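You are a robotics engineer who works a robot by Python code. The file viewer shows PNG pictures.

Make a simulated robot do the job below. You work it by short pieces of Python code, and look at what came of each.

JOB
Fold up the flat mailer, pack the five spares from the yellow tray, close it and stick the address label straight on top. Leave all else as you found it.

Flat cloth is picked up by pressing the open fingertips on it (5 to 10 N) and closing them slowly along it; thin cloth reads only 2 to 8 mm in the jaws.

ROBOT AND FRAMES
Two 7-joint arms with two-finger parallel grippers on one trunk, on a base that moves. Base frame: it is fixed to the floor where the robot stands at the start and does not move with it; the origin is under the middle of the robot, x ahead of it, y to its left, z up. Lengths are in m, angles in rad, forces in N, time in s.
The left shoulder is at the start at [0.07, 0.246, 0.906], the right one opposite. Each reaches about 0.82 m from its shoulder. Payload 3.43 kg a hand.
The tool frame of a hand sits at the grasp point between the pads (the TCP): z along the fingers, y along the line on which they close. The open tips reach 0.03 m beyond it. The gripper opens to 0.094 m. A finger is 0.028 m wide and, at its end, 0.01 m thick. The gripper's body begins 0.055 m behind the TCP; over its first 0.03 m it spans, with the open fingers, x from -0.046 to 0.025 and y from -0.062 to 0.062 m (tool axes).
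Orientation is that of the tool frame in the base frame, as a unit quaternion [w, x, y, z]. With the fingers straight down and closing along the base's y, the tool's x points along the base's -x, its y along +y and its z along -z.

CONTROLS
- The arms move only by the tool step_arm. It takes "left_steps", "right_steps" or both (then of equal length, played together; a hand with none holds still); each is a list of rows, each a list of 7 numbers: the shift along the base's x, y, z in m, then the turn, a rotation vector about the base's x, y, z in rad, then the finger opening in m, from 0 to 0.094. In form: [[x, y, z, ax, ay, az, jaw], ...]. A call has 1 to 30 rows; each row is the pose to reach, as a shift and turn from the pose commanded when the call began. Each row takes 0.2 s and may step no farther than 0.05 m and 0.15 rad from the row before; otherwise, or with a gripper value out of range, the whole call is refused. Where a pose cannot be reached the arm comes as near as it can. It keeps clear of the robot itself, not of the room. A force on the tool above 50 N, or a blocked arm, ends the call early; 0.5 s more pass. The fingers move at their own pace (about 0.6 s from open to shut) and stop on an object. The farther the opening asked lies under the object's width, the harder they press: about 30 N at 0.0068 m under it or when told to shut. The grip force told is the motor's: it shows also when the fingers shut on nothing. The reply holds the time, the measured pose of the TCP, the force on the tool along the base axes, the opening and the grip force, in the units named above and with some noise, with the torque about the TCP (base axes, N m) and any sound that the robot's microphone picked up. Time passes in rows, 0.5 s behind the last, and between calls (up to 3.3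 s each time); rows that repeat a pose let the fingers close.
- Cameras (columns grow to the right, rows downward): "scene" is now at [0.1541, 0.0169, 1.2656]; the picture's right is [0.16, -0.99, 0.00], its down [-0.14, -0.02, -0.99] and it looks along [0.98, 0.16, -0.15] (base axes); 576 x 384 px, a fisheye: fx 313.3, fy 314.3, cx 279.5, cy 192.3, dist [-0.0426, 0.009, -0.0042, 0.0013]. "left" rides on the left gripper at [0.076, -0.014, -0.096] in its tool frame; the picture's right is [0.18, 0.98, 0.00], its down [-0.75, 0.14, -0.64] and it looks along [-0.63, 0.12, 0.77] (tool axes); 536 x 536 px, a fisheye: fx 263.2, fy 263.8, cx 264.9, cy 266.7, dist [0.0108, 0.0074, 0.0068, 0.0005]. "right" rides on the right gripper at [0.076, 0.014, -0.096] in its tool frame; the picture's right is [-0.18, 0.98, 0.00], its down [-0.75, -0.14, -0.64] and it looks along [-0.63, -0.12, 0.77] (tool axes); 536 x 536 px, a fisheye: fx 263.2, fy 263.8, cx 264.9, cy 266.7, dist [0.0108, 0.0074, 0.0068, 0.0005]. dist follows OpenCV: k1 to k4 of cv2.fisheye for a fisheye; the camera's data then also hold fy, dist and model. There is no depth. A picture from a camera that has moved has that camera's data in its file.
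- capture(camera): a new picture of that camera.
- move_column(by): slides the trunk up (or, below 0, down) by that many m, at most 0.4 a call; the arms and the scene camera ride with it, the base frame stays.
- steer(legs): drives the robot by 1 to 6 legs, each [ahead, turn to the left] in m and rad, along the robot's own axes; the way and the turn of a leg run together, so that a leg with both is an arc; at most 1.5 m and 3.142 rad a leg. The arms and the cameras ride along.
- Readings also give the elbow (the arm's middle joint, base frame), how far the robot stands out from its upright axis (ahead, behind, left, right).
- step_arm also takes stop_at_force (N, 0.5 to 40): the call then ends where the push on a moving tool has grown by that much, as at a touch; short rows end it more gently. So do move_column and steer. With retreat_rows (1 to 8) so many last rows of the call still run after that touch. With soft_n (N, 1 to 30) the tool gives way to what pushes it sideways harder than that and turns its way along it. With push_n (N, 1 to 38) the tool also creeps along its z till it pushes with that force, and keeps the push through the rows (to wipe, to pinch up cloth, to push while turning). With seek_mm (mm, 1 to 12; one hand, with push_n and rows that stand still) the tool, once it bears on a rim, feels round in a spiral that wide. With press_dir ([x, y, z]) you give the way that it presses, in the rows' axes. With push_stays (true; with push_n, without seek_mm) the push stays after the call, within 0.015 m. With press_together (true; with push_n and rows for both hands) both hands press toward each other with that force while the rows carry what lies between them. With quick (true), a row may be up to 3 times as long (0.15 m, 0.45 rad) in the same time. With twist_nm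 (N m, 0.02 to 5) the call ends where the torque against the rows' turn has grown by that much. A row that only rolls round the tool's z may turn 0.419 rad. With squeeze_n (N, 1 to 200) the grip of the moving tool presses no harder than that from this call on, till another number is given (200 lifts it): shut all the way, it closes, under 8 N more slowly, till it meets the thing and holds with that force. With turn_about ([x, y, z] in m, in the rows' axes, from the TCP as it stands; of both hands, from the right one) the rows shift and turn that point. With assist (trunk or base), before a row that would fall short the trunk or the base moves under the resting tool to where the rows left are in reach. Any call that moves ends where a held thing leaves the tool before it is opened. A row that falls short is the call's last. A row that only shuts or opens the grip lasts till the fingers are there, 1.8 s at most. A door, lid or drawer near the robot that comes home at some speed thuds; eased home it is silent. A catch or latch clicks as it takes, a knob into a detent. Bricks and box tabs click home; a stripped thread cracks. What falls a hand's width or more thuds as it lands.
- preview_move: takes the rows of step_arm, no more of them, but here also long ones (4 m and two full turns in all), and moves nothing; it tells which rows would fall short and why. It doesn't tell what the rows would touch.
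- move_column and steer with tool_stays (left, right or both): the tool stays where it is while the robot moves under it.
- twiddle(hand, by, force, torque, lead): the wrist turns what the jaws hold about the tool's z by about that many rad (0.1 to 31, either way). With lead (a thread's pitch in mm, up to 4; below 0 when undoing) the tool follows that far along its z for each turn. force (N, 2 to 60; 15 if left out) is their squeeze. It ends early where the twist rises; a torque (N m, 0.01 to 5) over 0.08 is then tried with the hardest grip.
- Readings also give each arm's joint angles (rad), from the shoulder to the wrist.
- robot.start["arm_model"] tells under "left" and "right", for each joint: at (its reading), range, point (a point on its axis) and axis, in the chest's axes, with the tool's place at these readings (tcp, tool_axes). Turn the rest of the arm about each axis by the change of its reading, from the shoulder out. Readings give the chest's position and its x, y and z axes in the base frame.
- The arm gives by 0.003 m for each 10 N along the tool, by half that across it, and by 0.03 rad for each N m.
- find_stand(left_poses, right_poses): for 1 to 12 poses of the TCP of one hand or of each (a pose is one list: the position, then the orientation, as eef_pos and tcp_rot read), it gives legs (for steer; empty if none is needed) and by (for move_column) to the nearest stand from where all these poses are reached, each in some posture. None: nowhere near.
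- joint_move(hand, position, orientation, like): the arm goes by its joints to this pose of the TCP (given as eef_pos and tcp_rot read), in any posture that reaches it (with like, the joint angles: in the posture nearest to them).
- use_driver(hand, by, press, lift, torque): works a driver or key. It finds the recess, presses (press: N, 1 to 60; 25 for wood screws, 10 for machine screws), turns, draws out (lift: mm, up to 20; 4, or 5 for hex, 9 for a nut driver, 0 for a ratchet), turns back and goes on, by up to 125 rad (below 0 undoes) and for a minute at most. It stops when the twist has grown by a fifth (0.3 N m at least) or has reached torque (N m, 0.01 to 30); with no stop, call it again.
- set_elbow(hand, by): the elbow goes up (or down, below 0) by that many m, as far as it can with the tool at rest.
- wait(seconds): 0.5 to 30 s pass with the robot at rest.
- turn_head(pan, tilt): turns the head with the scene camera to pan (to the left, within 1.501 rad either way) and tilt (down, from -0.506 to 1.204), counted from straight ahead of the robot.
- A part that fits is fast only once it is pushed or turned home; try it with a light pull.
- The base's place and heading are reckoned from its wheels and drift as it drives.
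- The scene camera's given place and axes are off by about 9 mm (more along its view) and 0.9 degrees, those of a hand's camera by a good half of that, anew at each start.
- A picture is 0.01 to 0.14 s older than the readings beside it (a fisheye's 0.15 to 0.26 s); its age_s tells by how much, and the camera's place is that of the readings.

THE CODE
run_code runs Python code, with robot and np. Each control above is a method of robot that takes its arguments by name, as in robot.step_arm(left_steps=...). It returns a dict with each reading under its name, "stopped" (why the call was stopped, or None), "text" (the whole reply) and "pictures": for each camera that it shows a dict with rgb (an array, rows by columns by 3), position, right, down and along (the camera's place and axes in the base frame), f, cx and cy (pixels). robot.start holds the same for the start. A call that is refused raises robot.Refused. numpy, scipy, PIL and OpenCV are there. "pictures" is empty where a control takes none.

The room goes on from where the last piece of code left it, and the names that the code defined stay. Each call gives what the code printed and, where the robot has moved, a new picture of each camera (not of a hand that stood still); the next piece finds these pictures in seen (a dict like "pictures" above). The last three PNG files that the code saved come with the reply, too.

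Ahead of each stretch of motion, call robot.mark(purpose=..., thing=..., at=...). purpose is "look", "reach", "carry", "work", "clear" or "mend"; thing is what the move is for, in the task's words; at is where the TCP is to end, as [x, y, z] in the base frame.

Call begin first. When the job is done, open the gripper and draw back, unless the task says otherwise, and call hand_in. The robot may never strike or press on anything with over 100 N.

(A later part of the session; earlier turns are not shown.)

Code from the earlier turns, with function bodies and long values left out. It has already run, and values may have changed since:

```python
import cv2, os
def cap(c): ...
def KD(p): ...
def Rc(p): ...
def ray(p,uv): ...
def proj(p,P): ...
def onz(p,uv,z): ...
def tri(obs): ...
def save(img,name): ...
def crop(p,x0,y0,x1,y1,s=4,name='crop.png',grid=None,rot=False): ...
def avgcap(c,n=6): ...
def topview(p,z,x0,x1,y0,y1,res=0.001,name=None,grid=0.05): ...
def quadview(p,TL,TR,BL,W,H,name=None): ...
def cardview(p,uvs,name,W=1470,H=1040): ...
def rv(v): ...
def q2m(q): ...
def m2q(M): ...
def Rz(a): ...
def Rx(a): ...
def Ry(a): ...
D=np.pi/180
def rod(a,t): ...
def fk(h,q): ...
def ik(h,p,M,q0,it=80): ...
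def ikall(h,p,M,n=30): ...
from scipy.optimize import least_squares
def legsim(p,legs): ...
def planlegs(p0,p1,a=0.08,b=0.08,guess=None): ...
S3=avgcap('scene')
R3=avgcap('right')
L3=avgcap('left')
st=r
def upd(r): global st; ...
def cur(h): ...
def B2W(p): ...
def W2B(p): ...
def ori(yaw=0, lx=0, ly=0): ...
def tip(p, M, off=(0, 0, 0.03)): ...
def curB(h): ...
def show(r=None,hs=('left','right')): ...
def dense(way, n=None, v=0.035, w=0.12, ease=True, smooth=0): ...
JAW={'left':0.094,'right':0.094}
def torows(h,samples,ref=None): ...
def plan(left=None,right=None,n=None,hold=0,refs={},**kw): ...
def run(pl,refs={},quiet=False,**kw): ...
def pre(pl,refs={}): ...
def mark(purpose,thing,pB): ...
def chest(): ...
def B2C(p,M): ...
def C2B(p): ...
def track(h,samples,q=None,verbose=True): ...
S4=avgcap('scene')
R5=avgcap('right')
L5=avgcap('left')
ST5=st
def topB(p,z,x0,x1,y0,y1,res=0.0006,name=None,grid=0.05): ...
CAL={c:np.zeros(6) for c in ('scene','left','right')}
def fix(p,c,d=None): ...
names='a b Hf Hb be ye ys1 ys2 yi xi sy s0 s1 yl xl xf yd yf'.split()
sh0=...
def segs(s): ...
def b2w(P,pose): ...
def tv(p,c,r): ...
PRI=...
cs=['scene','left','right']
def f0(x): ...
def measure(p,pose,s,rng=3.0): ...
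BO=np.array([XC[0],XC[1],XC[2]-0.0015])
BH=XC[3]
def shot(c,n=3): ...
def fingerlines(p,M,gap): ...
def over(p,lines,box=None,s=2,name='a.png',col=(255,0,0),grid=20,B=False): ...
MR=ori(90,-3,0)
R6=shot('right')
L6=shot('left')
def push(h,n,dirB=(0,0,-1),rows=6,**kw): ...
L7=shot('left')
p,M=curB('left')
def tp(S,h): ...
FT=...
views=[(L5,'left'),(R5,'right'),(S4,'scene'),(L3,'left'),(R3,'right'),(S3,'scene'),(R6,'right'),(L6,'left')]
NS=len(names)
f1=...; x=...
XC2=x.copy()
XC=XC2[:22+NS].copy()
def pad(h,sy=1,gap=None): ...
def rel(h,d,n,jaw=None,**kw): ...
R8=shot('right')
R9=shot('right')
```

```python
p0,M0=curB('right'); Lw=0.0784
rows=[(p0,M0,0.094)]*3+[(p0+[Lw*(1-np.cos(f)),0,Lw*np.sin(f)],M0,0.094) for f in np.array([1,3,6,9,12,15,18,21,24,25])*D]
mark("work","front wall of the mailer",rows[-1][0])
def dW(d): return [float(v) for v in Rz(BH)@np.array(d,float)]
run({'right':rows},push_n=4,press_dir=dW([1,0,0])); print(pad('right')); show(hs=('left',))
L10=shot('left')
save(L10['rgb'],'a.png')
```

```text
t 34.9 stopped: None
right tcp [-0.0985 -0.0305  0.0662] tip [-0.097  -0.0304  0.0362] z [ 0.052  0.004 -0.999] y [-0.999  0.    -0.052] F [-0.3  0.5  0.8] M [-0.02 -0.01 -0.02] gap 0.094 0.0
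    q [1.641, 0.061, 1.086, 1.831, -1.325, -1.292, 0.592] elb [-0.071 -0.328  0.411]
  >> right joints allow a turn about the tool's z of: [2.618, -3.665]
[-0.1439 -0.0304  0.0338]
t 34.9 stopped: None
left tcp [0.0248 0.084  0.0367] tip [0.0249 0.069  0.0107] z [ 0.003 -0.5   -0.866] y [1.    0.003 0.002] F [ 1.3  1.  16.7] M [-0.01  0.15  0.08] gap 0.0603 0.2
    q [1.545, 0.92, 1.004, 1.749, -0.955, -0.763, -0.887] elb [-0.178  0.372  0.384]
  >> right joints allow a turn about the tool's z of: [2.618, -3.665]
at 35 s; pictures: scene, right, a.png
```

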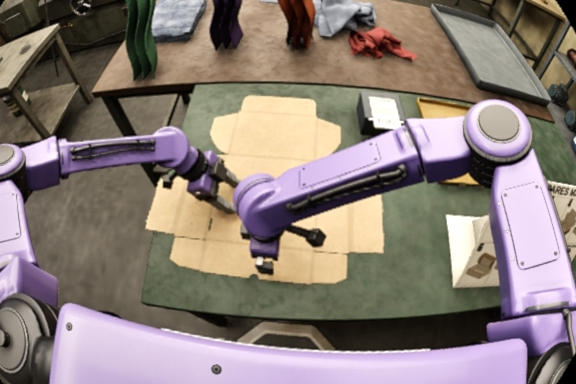

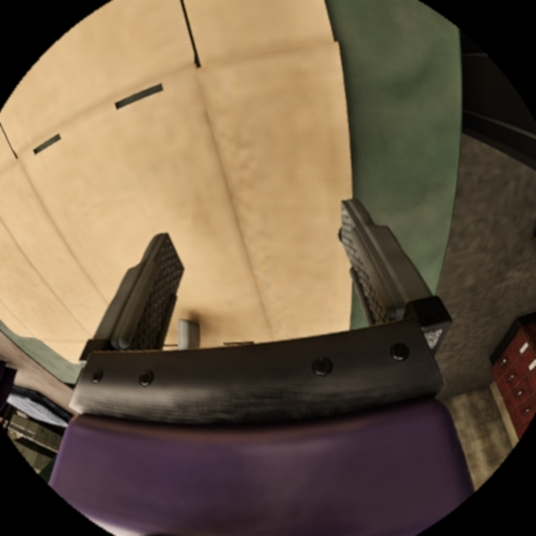

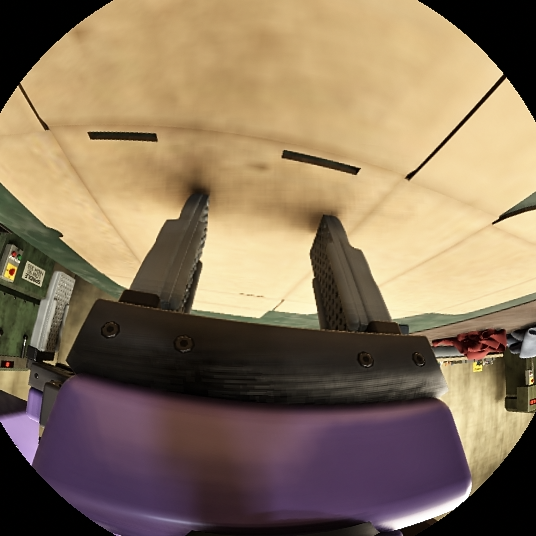

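```python
a=crop(L7,0,20,180,300,4,None,grid=20); b=crop(L10,0,20,180,300,4,None,grid=20)
save(np.hstack([a,b]),'a.png')
d=np.abs(L7['rgb'].astype(int)-L10['rgb'].astype(int)).sum(2); save(cv2.resize(np.clip(d*3,0,255).astype(np.uint8),None,fx=2,fy=2),'b.png')
print(st['text'])
```

```text
clock: 34.9
left_eef_pos: [0.8193, 0.3739, 0.8373]
left_tcp_rot: [0.163, 0.753, 0.605, -0.201]
left_contact_force: [1.5, 0.7, 16.7]
left_still pressing with: 15
left_moment: [0.02, 0.15, 0.08]
left_finger_gap: 0.0603
left_gripper_force: 0.2
left_joint angles: [1.545, 0.92, 1.004, 1.749, -0.955, -0.763, -0.887]
left_elbow: [0.6845, 0.6991, 1.1848]
right_eef_pos: [0.674, 0.289, 0.8668]
right_tcp_rot: [0.018, -0.625, 0.78, -0.019]
right_contact_force: [-0.2, 0.6, 0.8]
right_moment: [-0.02, -0.01, -0.02]
right_finger_gap: 0.094
right_gripper_force: 0.0
right_joint angles: [1.641, 0.061, 1.086, 1.831, -1.325, -1.292, 0.592]
right_elbow: [0.636, -0.0075, 1.2115]
right joints allow a turn about the tool's z of: [2.618, -3.665]
trunk travel left (down, up): [-0.786, 0.054]
robot x, y, heading: [0.329, 0.3035, -0.213]
stands out: [0.524, 0.272, 0.539, 0.315]
chest position: [0.3267, 0.3029, 1.2053]
chest axes: [[0.9778, -0.2094, 0.0013], [0.2094, 0.9778, 0.0003], [-0.0013, 0.0, 1.0]]
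head pan, tilt: [0.098, 1.049]
at 35 s; pictures: a.png, b.png
```

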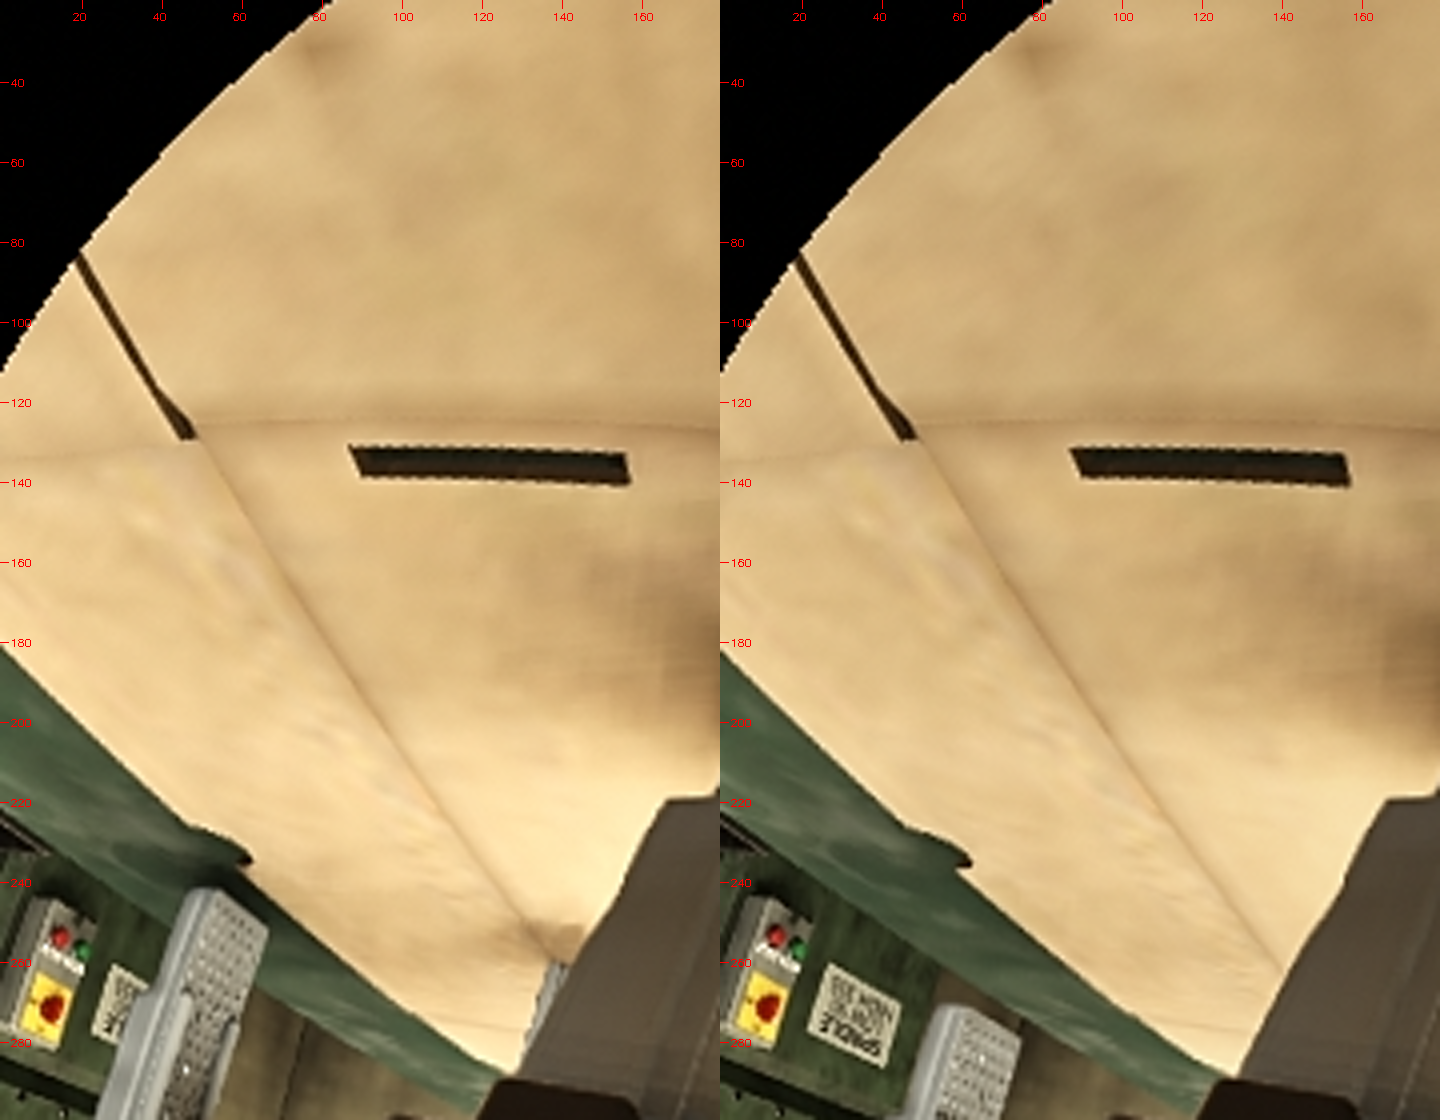

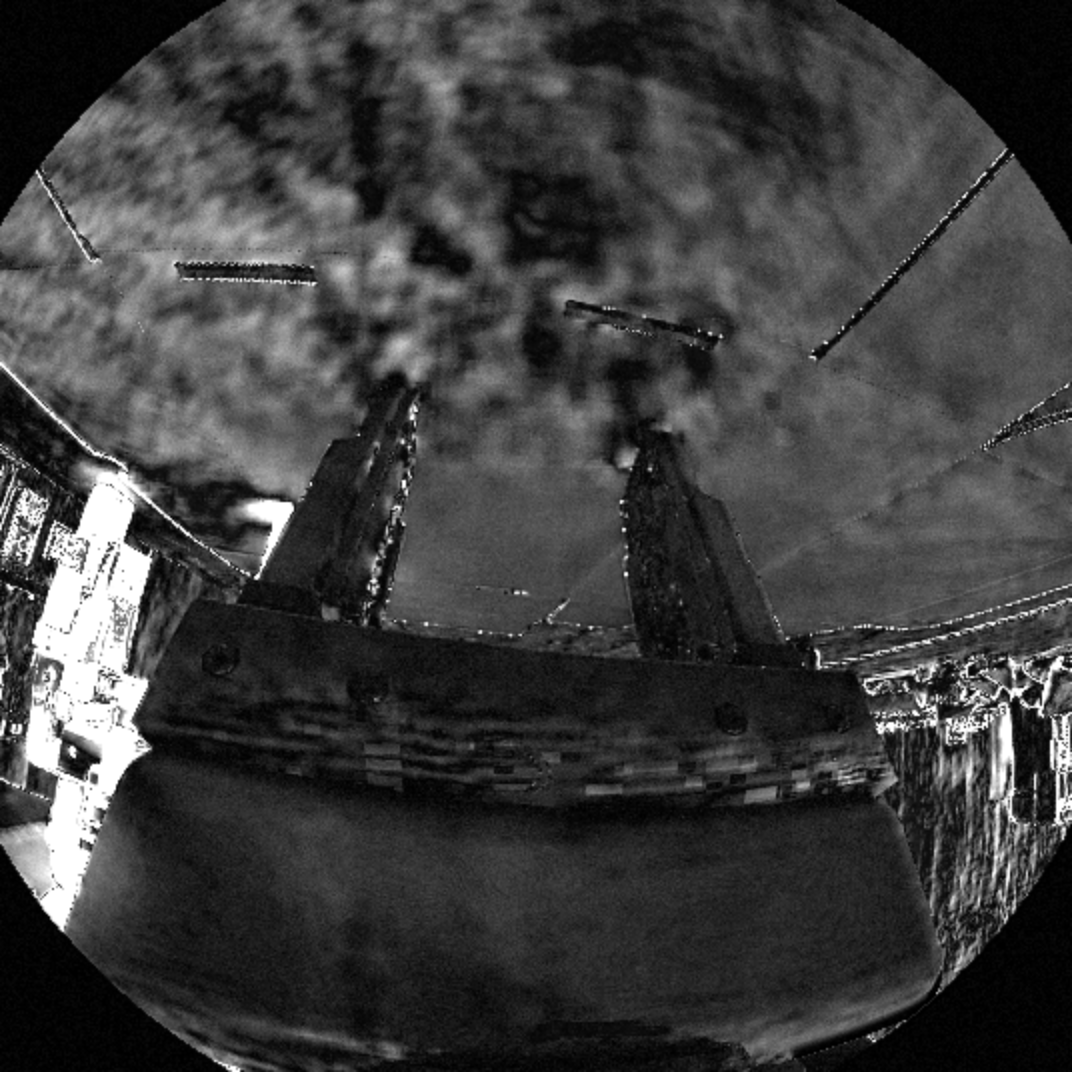

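```python
mark("mend","edge of the front wall",tip([-0.16,0.028,0.001],MR,(0,0.047,0.03))[0])
push('left',25,push_stays=True,rows=3)
PO=(0,0.047,0.03)
run(plan(right=[(*tip([-0.163,0.0,0.022],MR,PO),.094),(*tip([-0.163,0.028,0.004],MR,PO),.094)],v=0.02),quiet=True); print(pad('right'))
rel('right',[0,0,-0.008],6,stop_at_force=3,quiet=True); print(pad('right'),st['stopped'])
rel('right',[0.008,0,0.0],6,stop_at_force=3,quiet=True); print(pad('right'),st['stopped'])
push('right',9,(1,0,0),rows=4); print(pad('right')); show(hs=('left',))
L11=shot('left'); R11=shot('right')
crop(L11,0,120,180,300,6,'a.png',grid=20)
```

```text
t 35.7 stopped: None
left tcp [0.0248 0.0841 0.0366] tip [0.0249 0.069  0.0106] z [ 0.004 -0.502 -0.865] y [1.    0.006 0.002] F [-1.2  1.2 24.2] M [-0.01  0.23  0.02] gap 0.0603 0.0
    q [1.541, 0.918, 1.005, 1.744, -0.948, -0.763, -0.894] elb [-0.175  0.371  0.385]
  >> left joints allow a turn about the tool's z of: [2.269, -5.411]
[-0.1598  0.0277  0.0043]
[-0.1616  0.0273 -0.0005] stopped in row 6 (right hand): the force on the tool changed by as much as was asked; the commanded pose now lies on the row's line, as far along as the tool got
[-0.1587  0.0283 -0.0008] stopped in row 4 (right hand): the force on the tool changed by as much as was asked; the commanded pose now lies on the row's line, as far along as the tool got
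t 41.9 stopped: None
right tcp [-0.1129  0.0284  0.0319] tip [-0.1115  0.0284  0.0019] z [ 0.046 -0.001 -0.999] y [-0.999 -0.007 -0.046] F [-8.2 -1.2  0.3] M [-0.07  0.28  0.1 ] gap 0.094 0.4
    q [1.527, -0.157, 1.065, 1.592, -1.325, -1.274, 0.586] elb [-0.087 -0.266  0.385]
  >> right joints allow a turn about the tool's z of: [2.443, -3.491]
[-0.1585  0.0281 -0.0002]
t 41.9 stopped: None
left tcp [0.0248 0.084  0.0366] tip [0.025  0.069  0.0106] z [ 0.007 -0.5   -0.866] y [1.    0.006 0.004] F [ 2.4  1.3 22.7] M [-0.03  0.24  0.06] gap 0.0603 0.1
    q [1.529, 0.911, 1.007, 1.731, -0.948, -0.757, -0.904] elb [-0.174  0.369  0.385]
  >> right joints allow a turn about the tool's z of: [2.443, -3.491]
at 42 s; pictures: scene, right, a.png
```

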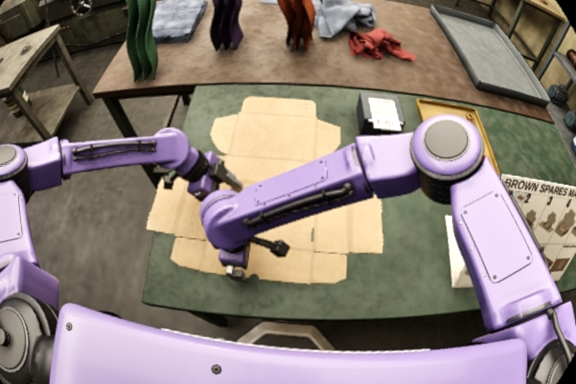

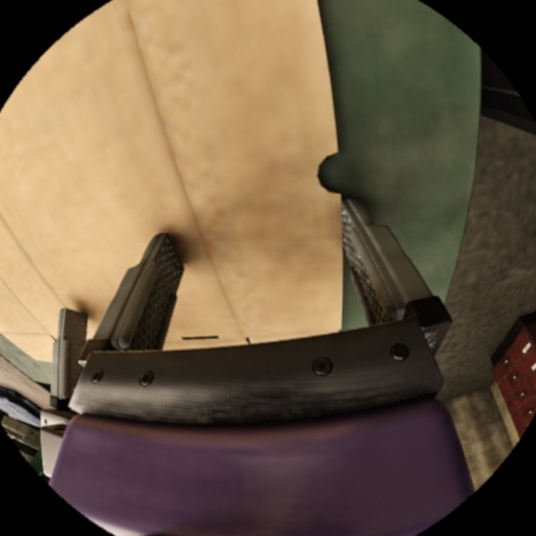

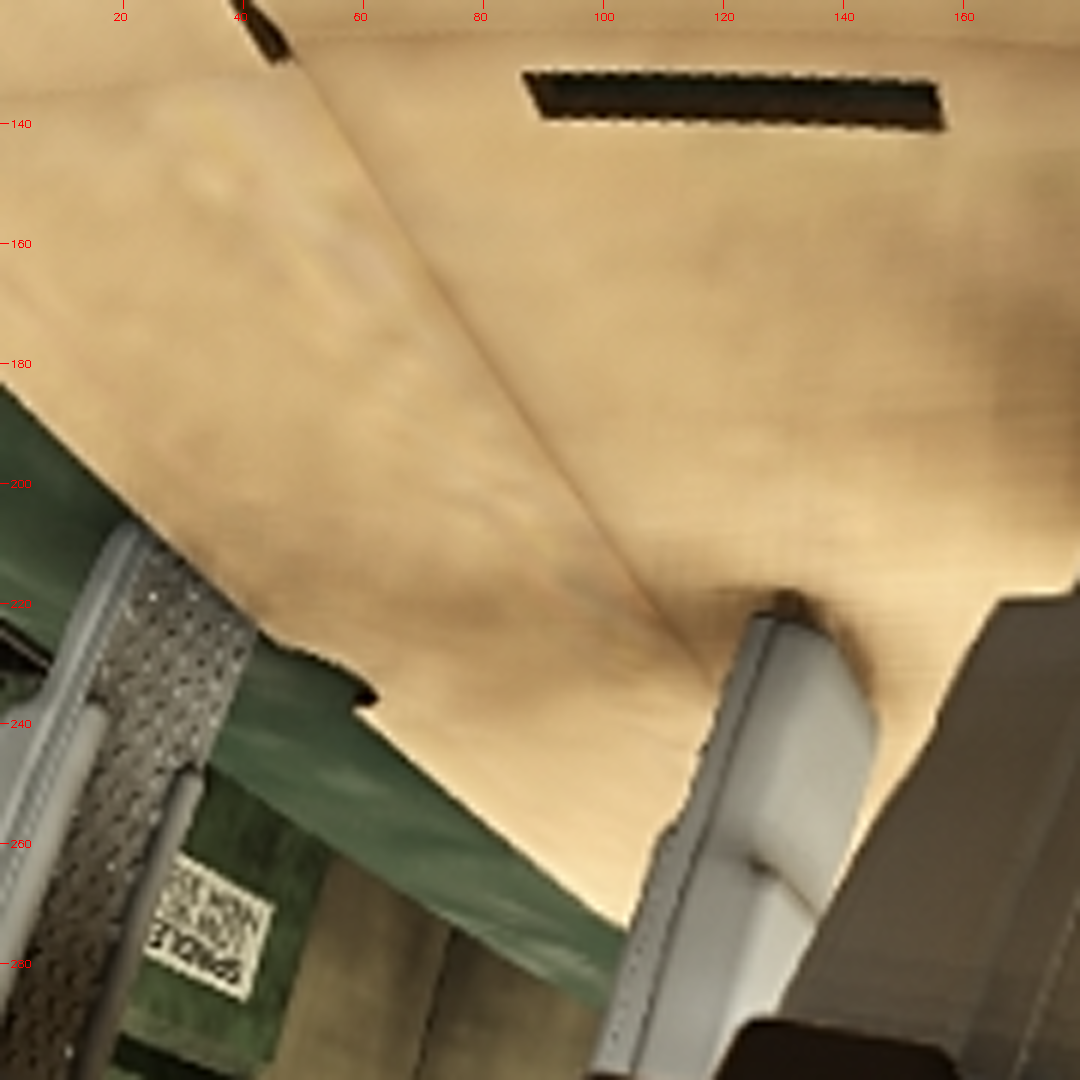

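```python
def arcrows(h,angs,leans,f0=0.0,l0=0.0,axis=(0,1,0),inward=(1,0,0),L=0.0784,po=PO,jaw=0.094):
    # pad corner follows the crease's arc from angle f0; hand rolls outward by leans (deg, from now)
    p0,M0=curB(h); c0=p0+M0@np.array(po); inw=np.array(inward,float); up=np.array([0,0,1.]); ax=np.cross(inw,up); out=[]
    for f,l in zip(angs,leans):
        c=c0+inw*L*(np.cos(f0*D)-np.cos(f*D))+up*L*(np.sin(f*D)-np.sin(f0*D)); M=rv(ax*(l-l0)*D)@M0
        out.append((c-M@np.array(po),M,jaw))
    return out
rows=arcrows('right',[1,3,6,9,12,12,12],[0,1,3,6,9,9,9])
print(rows[-1][1][:,2])
mark("work","front wall of the mailer",rows[-1][0])
run({'right':rows},push_n=9,press_dir=dW([1,0,0])); print(pad('right'))
L12=shot('left'); crop(L12,0,60,200,340,4,'a.png',grid=20)
```

```text
[ 0.2013 -0.0005 -0.9795]
t 43.5 stopped: None
right tcp [-0.1171  0.0287  0.054 ] tip [-0.1113  0.0287  0.0245] z [ 0.193 -0.001 -0.981] y [-0.981 -0.006 -0.193] F [-11.5  -0.7  -1.6] M [-0.06  0.39  0.09] gap 0.094 0.2
    q [1.641, -0.202, 1.042, 1.7, -1.414, -1.29, 0.773] elb [-0.09  -0.252  0.411]
  >> right joints allow a turn about the tool's z of: [2.269, -3.665]
[-0.1574  0.0284  0.0155]
at 44 s; pictures: scene, right, a.png
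```

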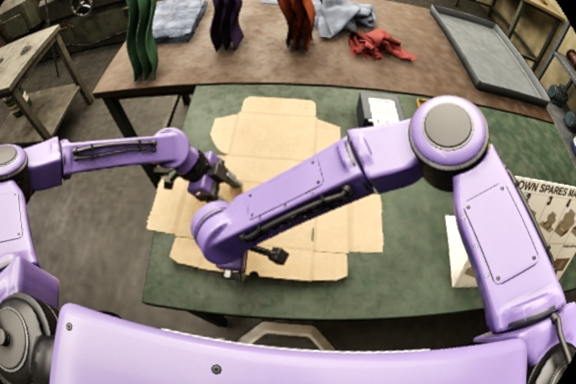

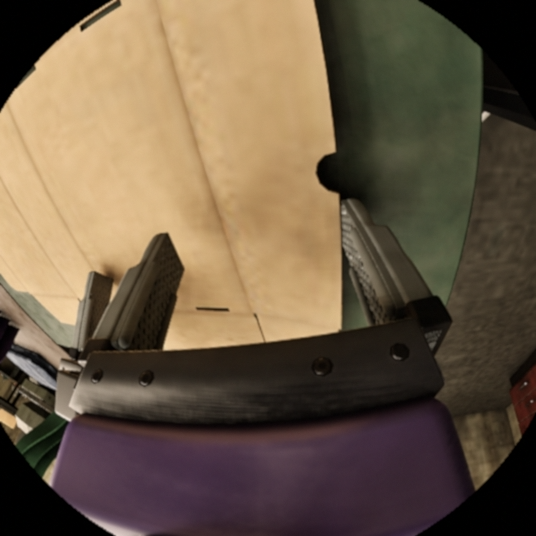

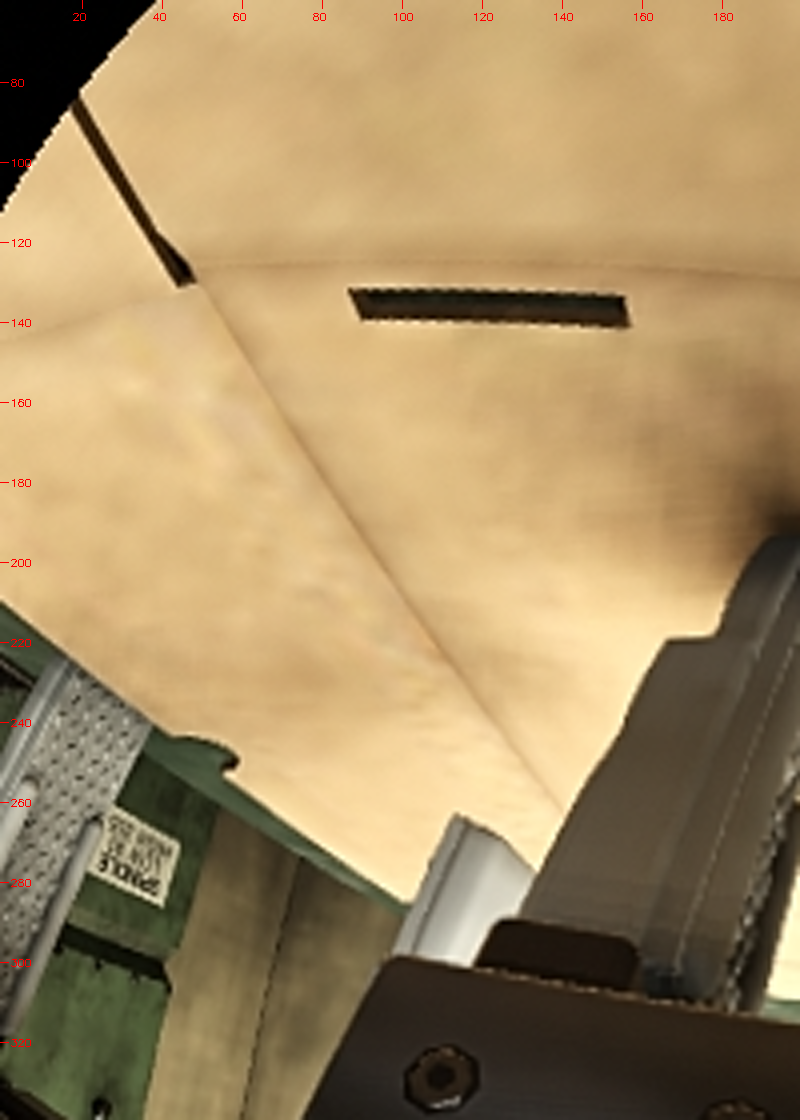

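```python
rows=arcrows('right',[14,18,22,26,30,34,38,42,45,45,45],[11,13,15,17,19,21,23,24,25,25,25],f0=11.5,l0=9)
mark("work","front wall of the mailer",rows[-1][0])
run({'right':rows},push_n=9,press_dir=dW([1,0,0])); print(pad('right')); show(hs=('left',))
L13=shot('left'); crop(L13,0,60,200,340,4,'a.png',grid=20)
```

```text
t 46.1 stopped: None
right tcp [-0.0778  0.0272  0.1042] tip [-0.0638  0.027   0.0777] z [ 0.467 -0.004 -0.884] y [-0.884  0.001 -0.467] F [-0.1 -0.   0.8] M [ 0.03  0.05 -0.03] gap 0.094 0.0
    q [1.843, -0.262, 1.028, 1.78, -1.506, -1.37, 0.991] elb [-0.1   -0.238  0.468]
  >> right joints allow a turn about the tool's z of: [1.92, -4.014]
[-0.1053  0.0271  0.0557]
t 46.1 stopped: None
left tcp [0.0275 0.0834 0.0348] tip [0.0277 0.0684 0.0088] z [ 0.006 -0.501 -0.865] y [1.    0.006 0.003] F [-0.2  1.4 24.6] M [-0.05  0.23  0.14] gap 0.0596 0.0
    q [1.531, 0.911, 1.005, 1.731, -0.948, -0.756, -0.901] elb [-0.174  0.369  0.385]
  >> right joints allow a turn about the tool's z of: [1.92, -4.014]
at 46 s; pictures: scene, right, a.png
```

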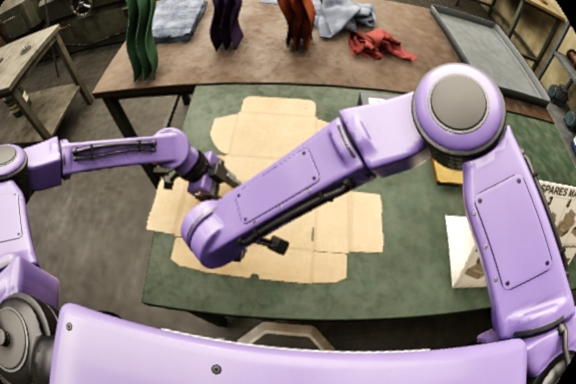

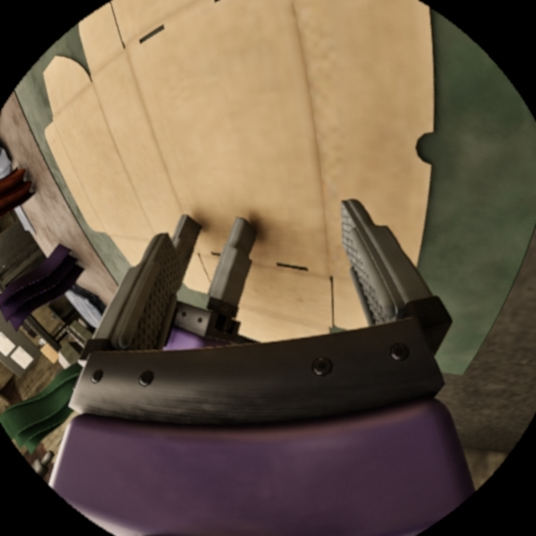

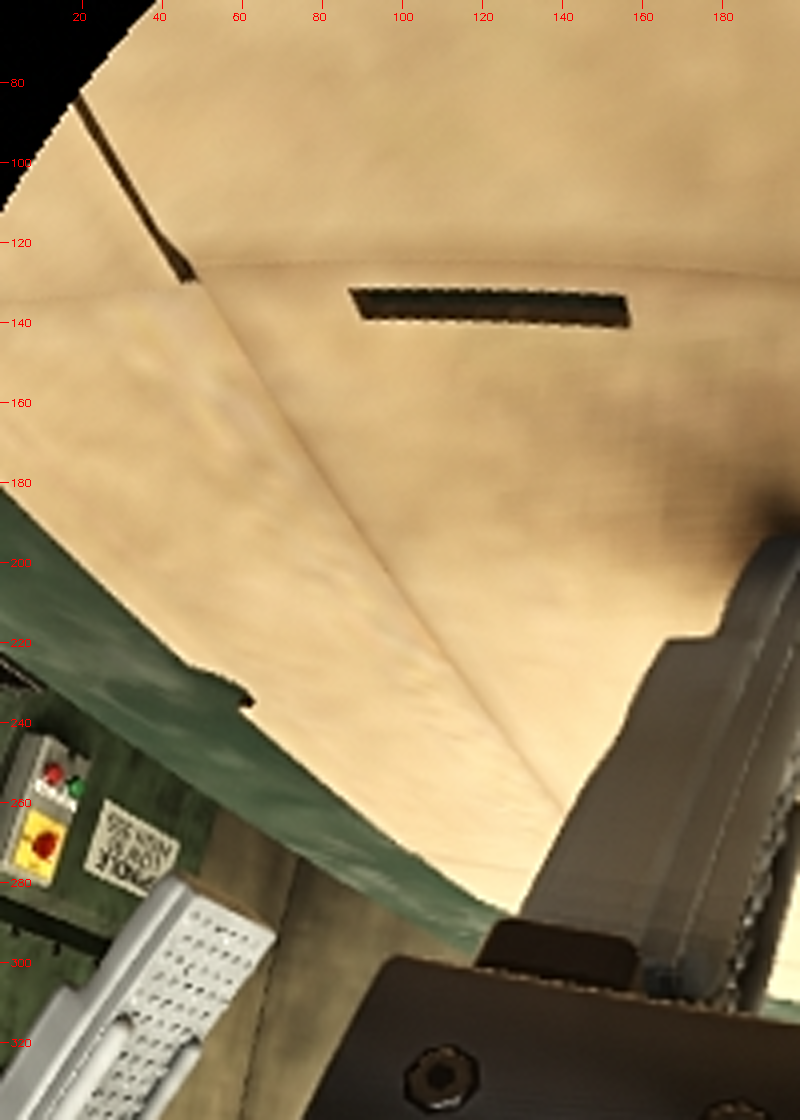

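```python
mark("mend","edge of the front wall",tip([-0.16,0.058,0.001],MR,PO)[0])
push('left',35,push_stays=True,rows=3)
pl=plan(right=[(*tip([-0.160,0.04,0.03],ori(90,-12,0),PO),.094),(*tip([-0.1645,0.058,0.004],MR,PO),.094)],v=0.025)
run(pl,quiet=True); print(pad('right'),st['stopped'])
rel('right',[0,0,-0.008],6,stop_at_force=3,quiet=True); print(pad('right'),st['stopped'])
rel('right',[0.010,0,0.0],6,stop_at_force=3,quiet=True); print(pad('right'),st['stopped'])
show()
L14=shot('left'); crop(L14,0,120,180,300,6,'a.png',grid=20)
```

```text
t 46.9 stopped: None
left tcp [0.0275 0.0835 0.0347] tip [0.0276 0.0685 0.0087] z [ 0.006 -0.501 -0.865] y [1.    0.006 0.003] F [-0.9  2.5 34.5] M [-0.04  0.32  0.16] gap 0.0596 0.0
    q [1.527, 0.909, 1.007, 1.726, -0.942, -0.756, -0.908] elb [-0.174  0.369  0.385]
  >> left joints allow a turn about the tool's z of: [2.269, -5.411]
[-0.1631  0.0592  0.004 ] None
[-0.1633  0.0595  0.001 ] stopped in row 6 (right hand): the force on the tool changed by as much as was asked; the commanded pose now lies on the row's line, as far along as the tool got
[-0.158   0.0583 -0.    ] stopped in row 5 (right hand): the force on the tool changed by as much as was asked; the commanded pose now lies on the row's line, as far along as the tool got
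t 52.1 stopped: stopped in row 5 (right hand): the force on the tool changed by as much as was asked; the commanded pose now lies on the row's line, as far along as the tool got
left tcp [0.0275 0.0835 0.0347] tip [0.0276 0.0684 0.0087] z [ 0.005 -0.503 -0.864] y [1.    0.007 0.002] F [-0.9  2.7 33.8] M [-0.05  0.35  0.07] gap 0.0596 0.1
    q [1.532, 0.913, 1.007, 1.731, -0.942, -0.761, -0.902] elb [-0.175  0.369  0.384]
right tcp [-0.1127  0.0583  0.0325] tip [-0.1111  0.0584  0.0025] z [ 0.054  0.003 -0.999] y [-0.999 -0.002 -0.054] F [-0.5 -0.9  0. ] M [ 0.02 -0.01 -0.01] gap 0.094 0.2
    q [1.541, -0.271, 1.051, 1.477, -1.26, -1.255, 0.56] elb [-0.1   -0.232  0.383]
  >> right joints allow a turn about the tool's z of: [1.92, -3.491] | stopped in row 5 (right hand): the force on the tool changed by as much as was asked; the commanded pose now lies on the row's line, as far along as the tool got
at 52 s; pictures: scene, right, a.png
```

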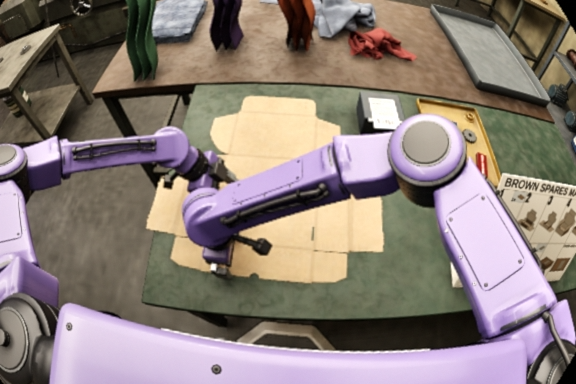

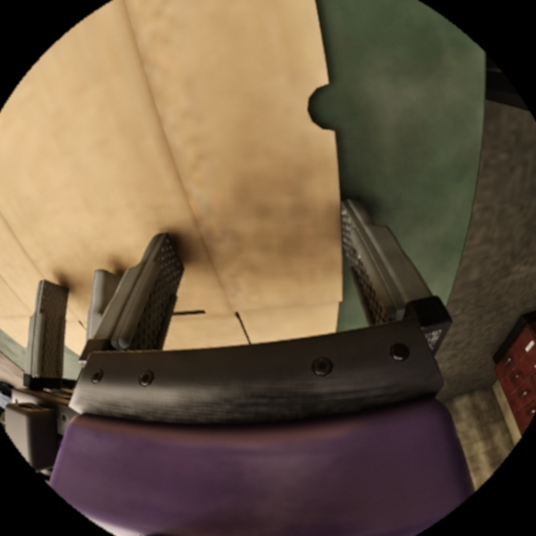

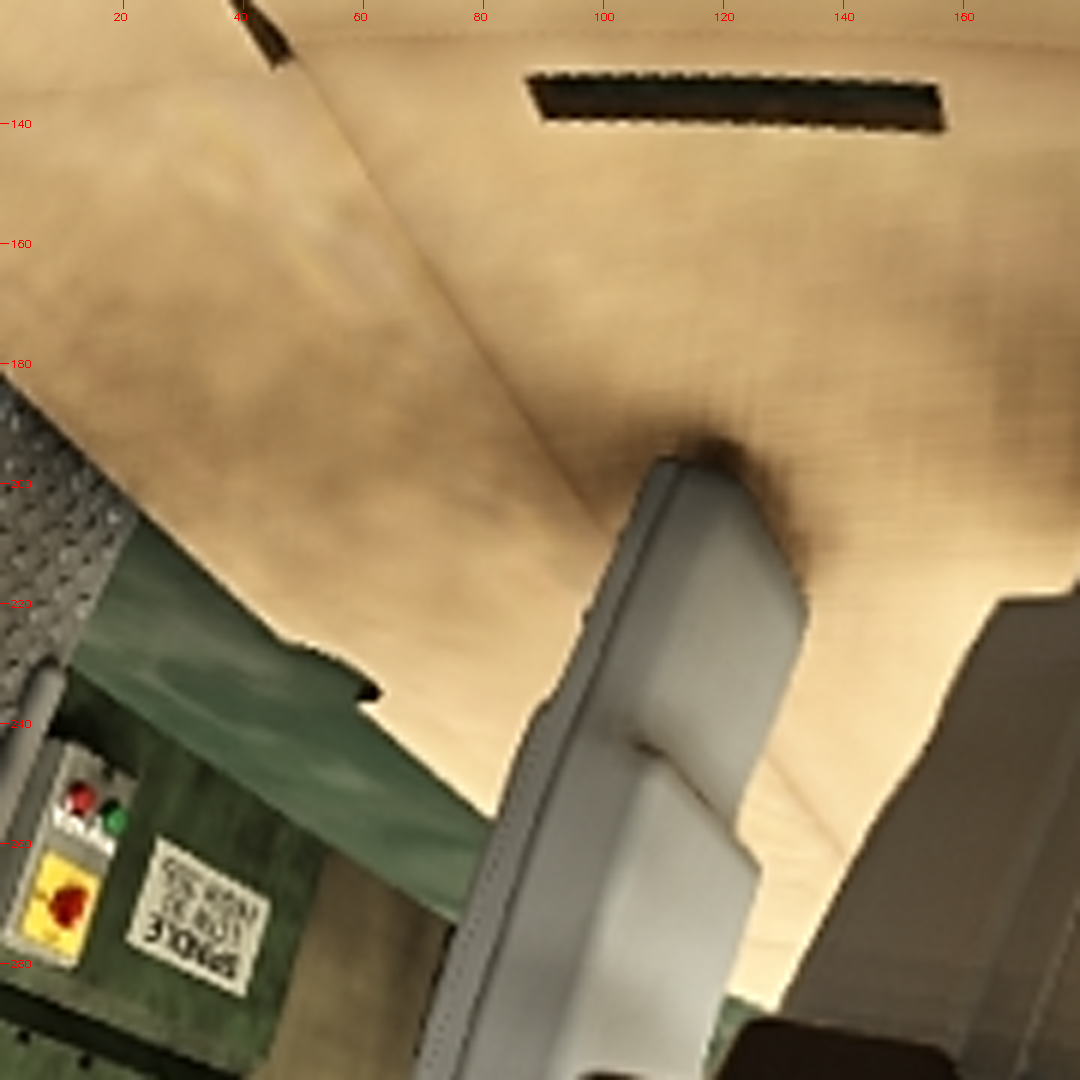

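```python
rows=arcrows('right',[0,0,0,1.5,4,8,12,16,20,24,27,30],[0,0,0,0.5,2,5,8,11,14,16,18,19])
mark("work","front wall of the mailer",rows[-1][0])
run({'right':rows},push_n=20,press_dir=dW([1,0,0])); print(pad('right')); show(hs=('left',))
L15=shot('left'); crop(L15,0,60,200,340,4,'a.png',grid=20)
```

```text
t 55.1 stopped: None
right tcp [-0.0998  0.0596  0.0852] tip [-0.0886  0.0598  0.0574] z [ 0.374  0.005 -0.928] y [-0.928  0.001 -0.374] F [-0.5  0.3  0.6] M [-0.02  0.01  0.04] gap 0.094 0.1
    q [1.801, -0.36, 1.026, 1.653, -1.41, -1.292, 0.901] elb [-0.107 -0.21   0.452]
  >> right joints allow a turn about the tool's z of: [0.873, -3.84]
[-0.1322  0.0598  0.0398]
t 55.1 stopped: None
left tcp [0.0266 0.0832 0.0342] tip [0.0269 0.0681 0.0083] z [ 0.009 -0.503 -0.864] y [1.    0.01  0.005] F [ 1.1  2.  36. ] M [-0.03  0.39  0.03] gap 0.0599 0.1
    q [1.534, 0.911, 1.007, 1.73, -0.941, -0.761, -0.906] elb [-0.175  0.371  0.386]
  >> right joints allow a turn about the tool's z of: [0.873, -3.84]
at 55 s; pictures: scene, right, a.png
```

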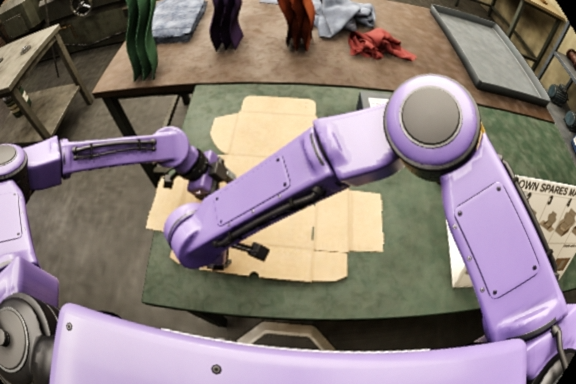

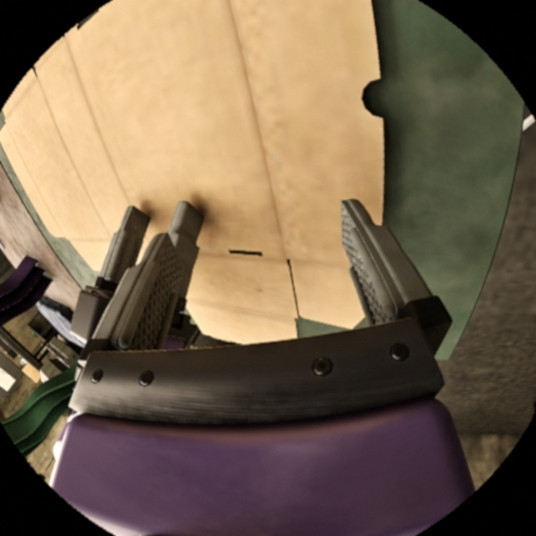

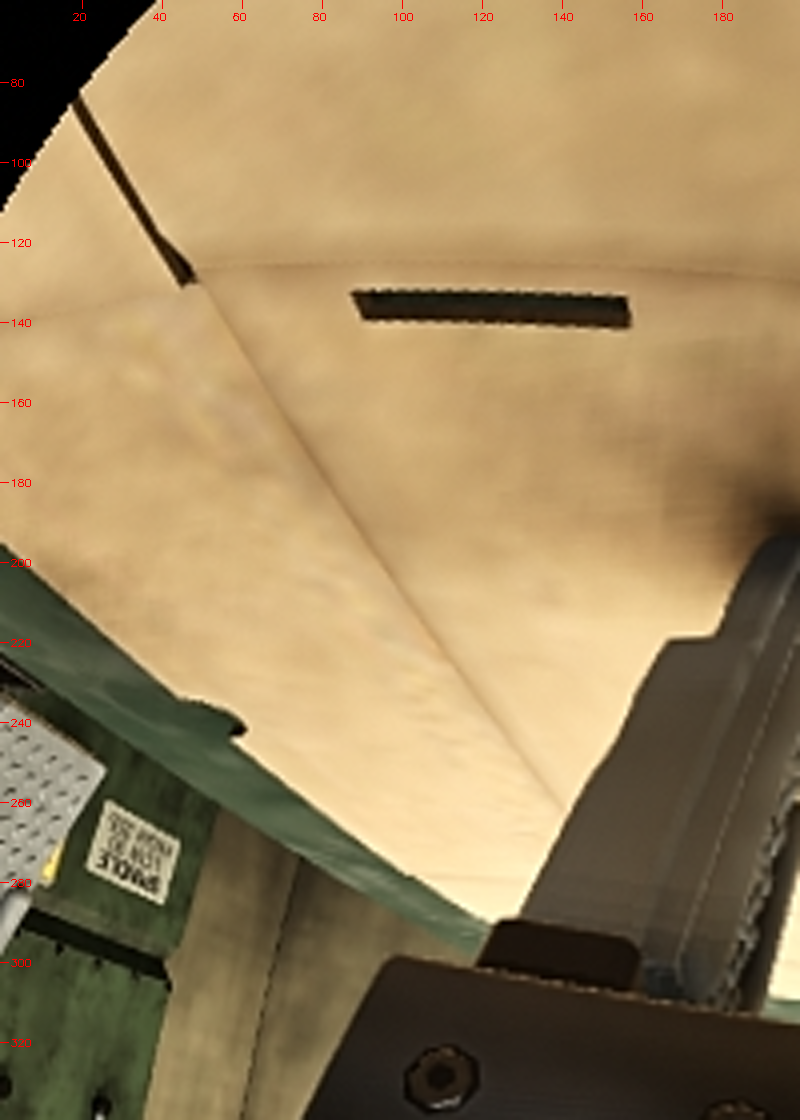

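```python
M35=ori(90,-35,0)
pl=plan(right=[(*tip([-0.160,0.02,0.035],ori(90,-28,0),PO),.094),(*tip([-0.169,-0.03,0.009],M35,PO),.094)],v=0.025)
pre(pl); track('right',pl['right'])
mark("mend","edge of the front wall",tip([-0.157,-0.03,0.005],M35,PO)[0])
run(pl,quiet=True); print(pad('right'),st['stopped'])
rel('right',[0,0,-0.010],7,stop_at_force=3,quiet=True); print(pad('right'),st['stopped'])
show()
L16=shot('left'); crop(L16,0,120,180,300,6,'a.png',grid=20)
```

```text
every row is in reach
right 0 [ 1.82 -0.36  1.02  1.71 -1.44 -1.3   0.96] err 0.0000 elb [-0.11 -0.21  0.46]
right 1 [ 1.87 -0.37  1.    1.8  -1.48 -1.31  1.08] err 0.0000 elb [-0.12 -0.21  0.47]
right 2 [ 1.91 -0.38  0.98  1.89 -1.53 -1.33  1.2 ] err 0.0000 elb [-0.12 -0.21  0.48]
right 3 [ 1.91 -0.39  0.94  1.95 -1.59 -1.35  1.31] err 0.0000 elb [-0.12 -0.2   0.48]
right 4 [ 1.89 -0.39  0.9   2.01 -1.66 -1.42  1.42] err 0.0000 elb [-0.12 -0.2   0.47]
right 5 [ 1.87 -0.39  0.88  2.04 -1.68 -1.46  1.48] err 0.0000 elb [-0.12 -0.2   0.47]
[-0.1703 -0.0305  0.0095] None
[-0.1696 -0.0319  0.0054] stopped in row 4 (right hand): the force on the tool changed by as much as was asked; the commanded pose now lies on the row's line, as far along as the tool got
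t 58.2 stopped: stopped in row 4 (right hand): the force on the tool changed by as much as was asked; the commanded pose now lies on the row's line, as far along as the tool got
left tcp [0.0266 0.0832 0.0342] tip [0.0269 0.0681 0.0083] z [ 0.009 -0.503 -0.864] y [1.    0.01  0.005] F [ 1.6  3.2 35.8] M [0.03 0.42 0.01] gap 0.0599 0.1
    q [1.536, 0.913, 1.007, 1.731, -0.939, -0.763, -0.904] elb [-0.174  0.37   0.382]
right tcp [-0.1483 -0.0318  0.057 ] tip [-0.1311 -0.0318  0.0324] z [ 0.574 -0.    -0.819] y [-0.819 -0.001 -0.574] F [ 0.2  0.4 -0.4] M [-0.01 -0.04 -0.01] gap 0.094 0.0
    q [1.625, -0.213, 0.946, 2.035, -1.74, -1.731, 1.436] elb [-0.09  -0.251  0.404]
  >> right joints allow a turn about the tool's z of: [1.571, -4.014] | stopped in row 4 (right hand): the force on the tool changed by as much as was asked; the commanded pose now lies on the row's line, as far along as the tool got
at 58 s; pictures: scene, right, a.png
```

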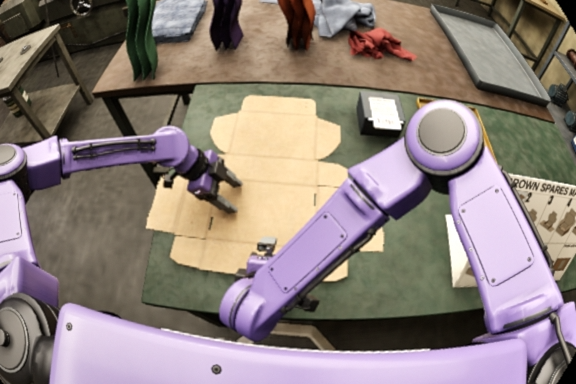

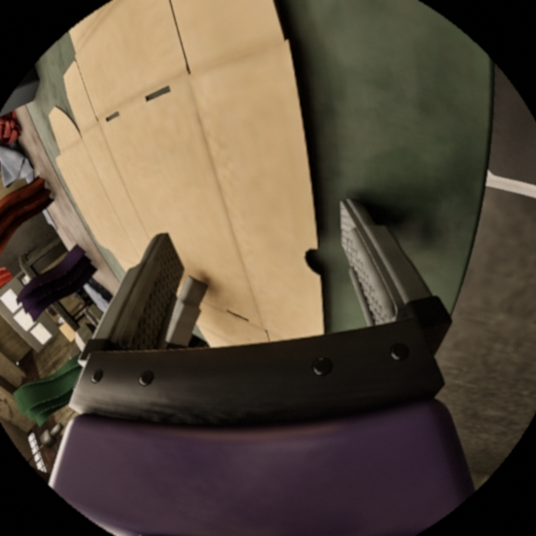

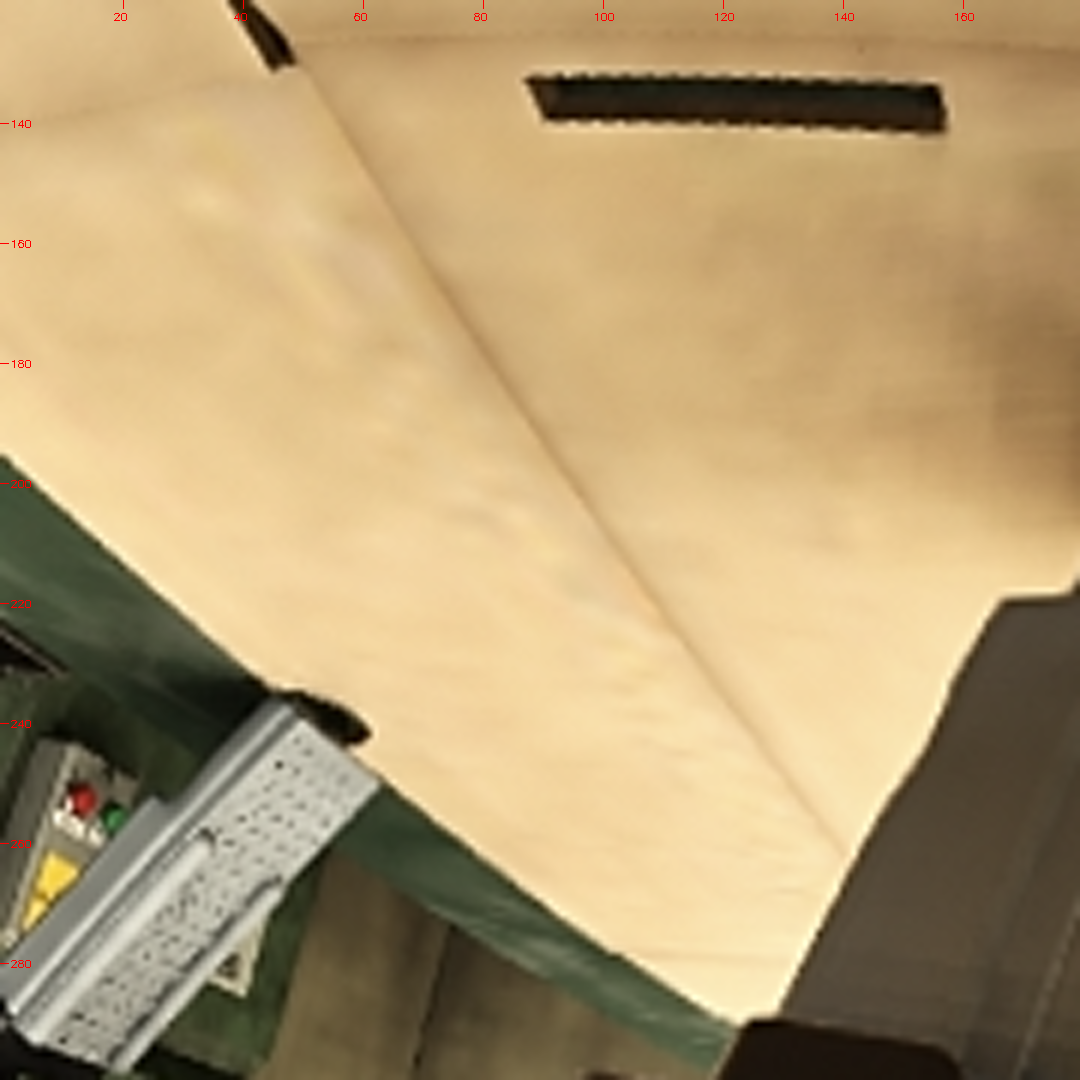

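```python
mark("work","front wall of the mailer",tip([-0.155,-0.03,0.0055],M35,PO)[0])
rel('right',[0.020,0,0.0003],9,stop_at_force=4); print(pad('right'))
L17=shot('left'); R17=shot('right'); 
save(np.hstack([crop(L17,0,190,110,300,6,None,grid=20),crop(R17,290,180,400,290,6,None,grid=20)]),'a.png')
```

```text
t 60.7 stopped: stopped in row 9 (right hand): the force on the tool changed by as much as was asked; the commanded pose now lies on the row's line, as far along as the tool got
right tcp [-0.1318 -0.0317  0.0566] tip [-0.1146 -0.0316  0.032 ] z [ 0.571  0.003 -0.821] y [-0.821 -0.005 -0.571] F [-0.9 -0.1  0.1] M [-0.01  0.02  0.  ] gap 0.094 0.1
    q [1.637, -0.185, 0.946, 2.018, -1.761, -1.684, 1.379] elb [-0.086 -0.258  0.408]
  >> right joints allow a turn about the tool's z of: [2.618, -4.014] | stopped in row 9 (right hand): the force on the tool changed by as much as was asked; the commanded pose now lies on the row's line, as far along as the tool got
[-0.1532 -0.0318  0.0051]
at 61 s; pictures: scene, right, a.png
```

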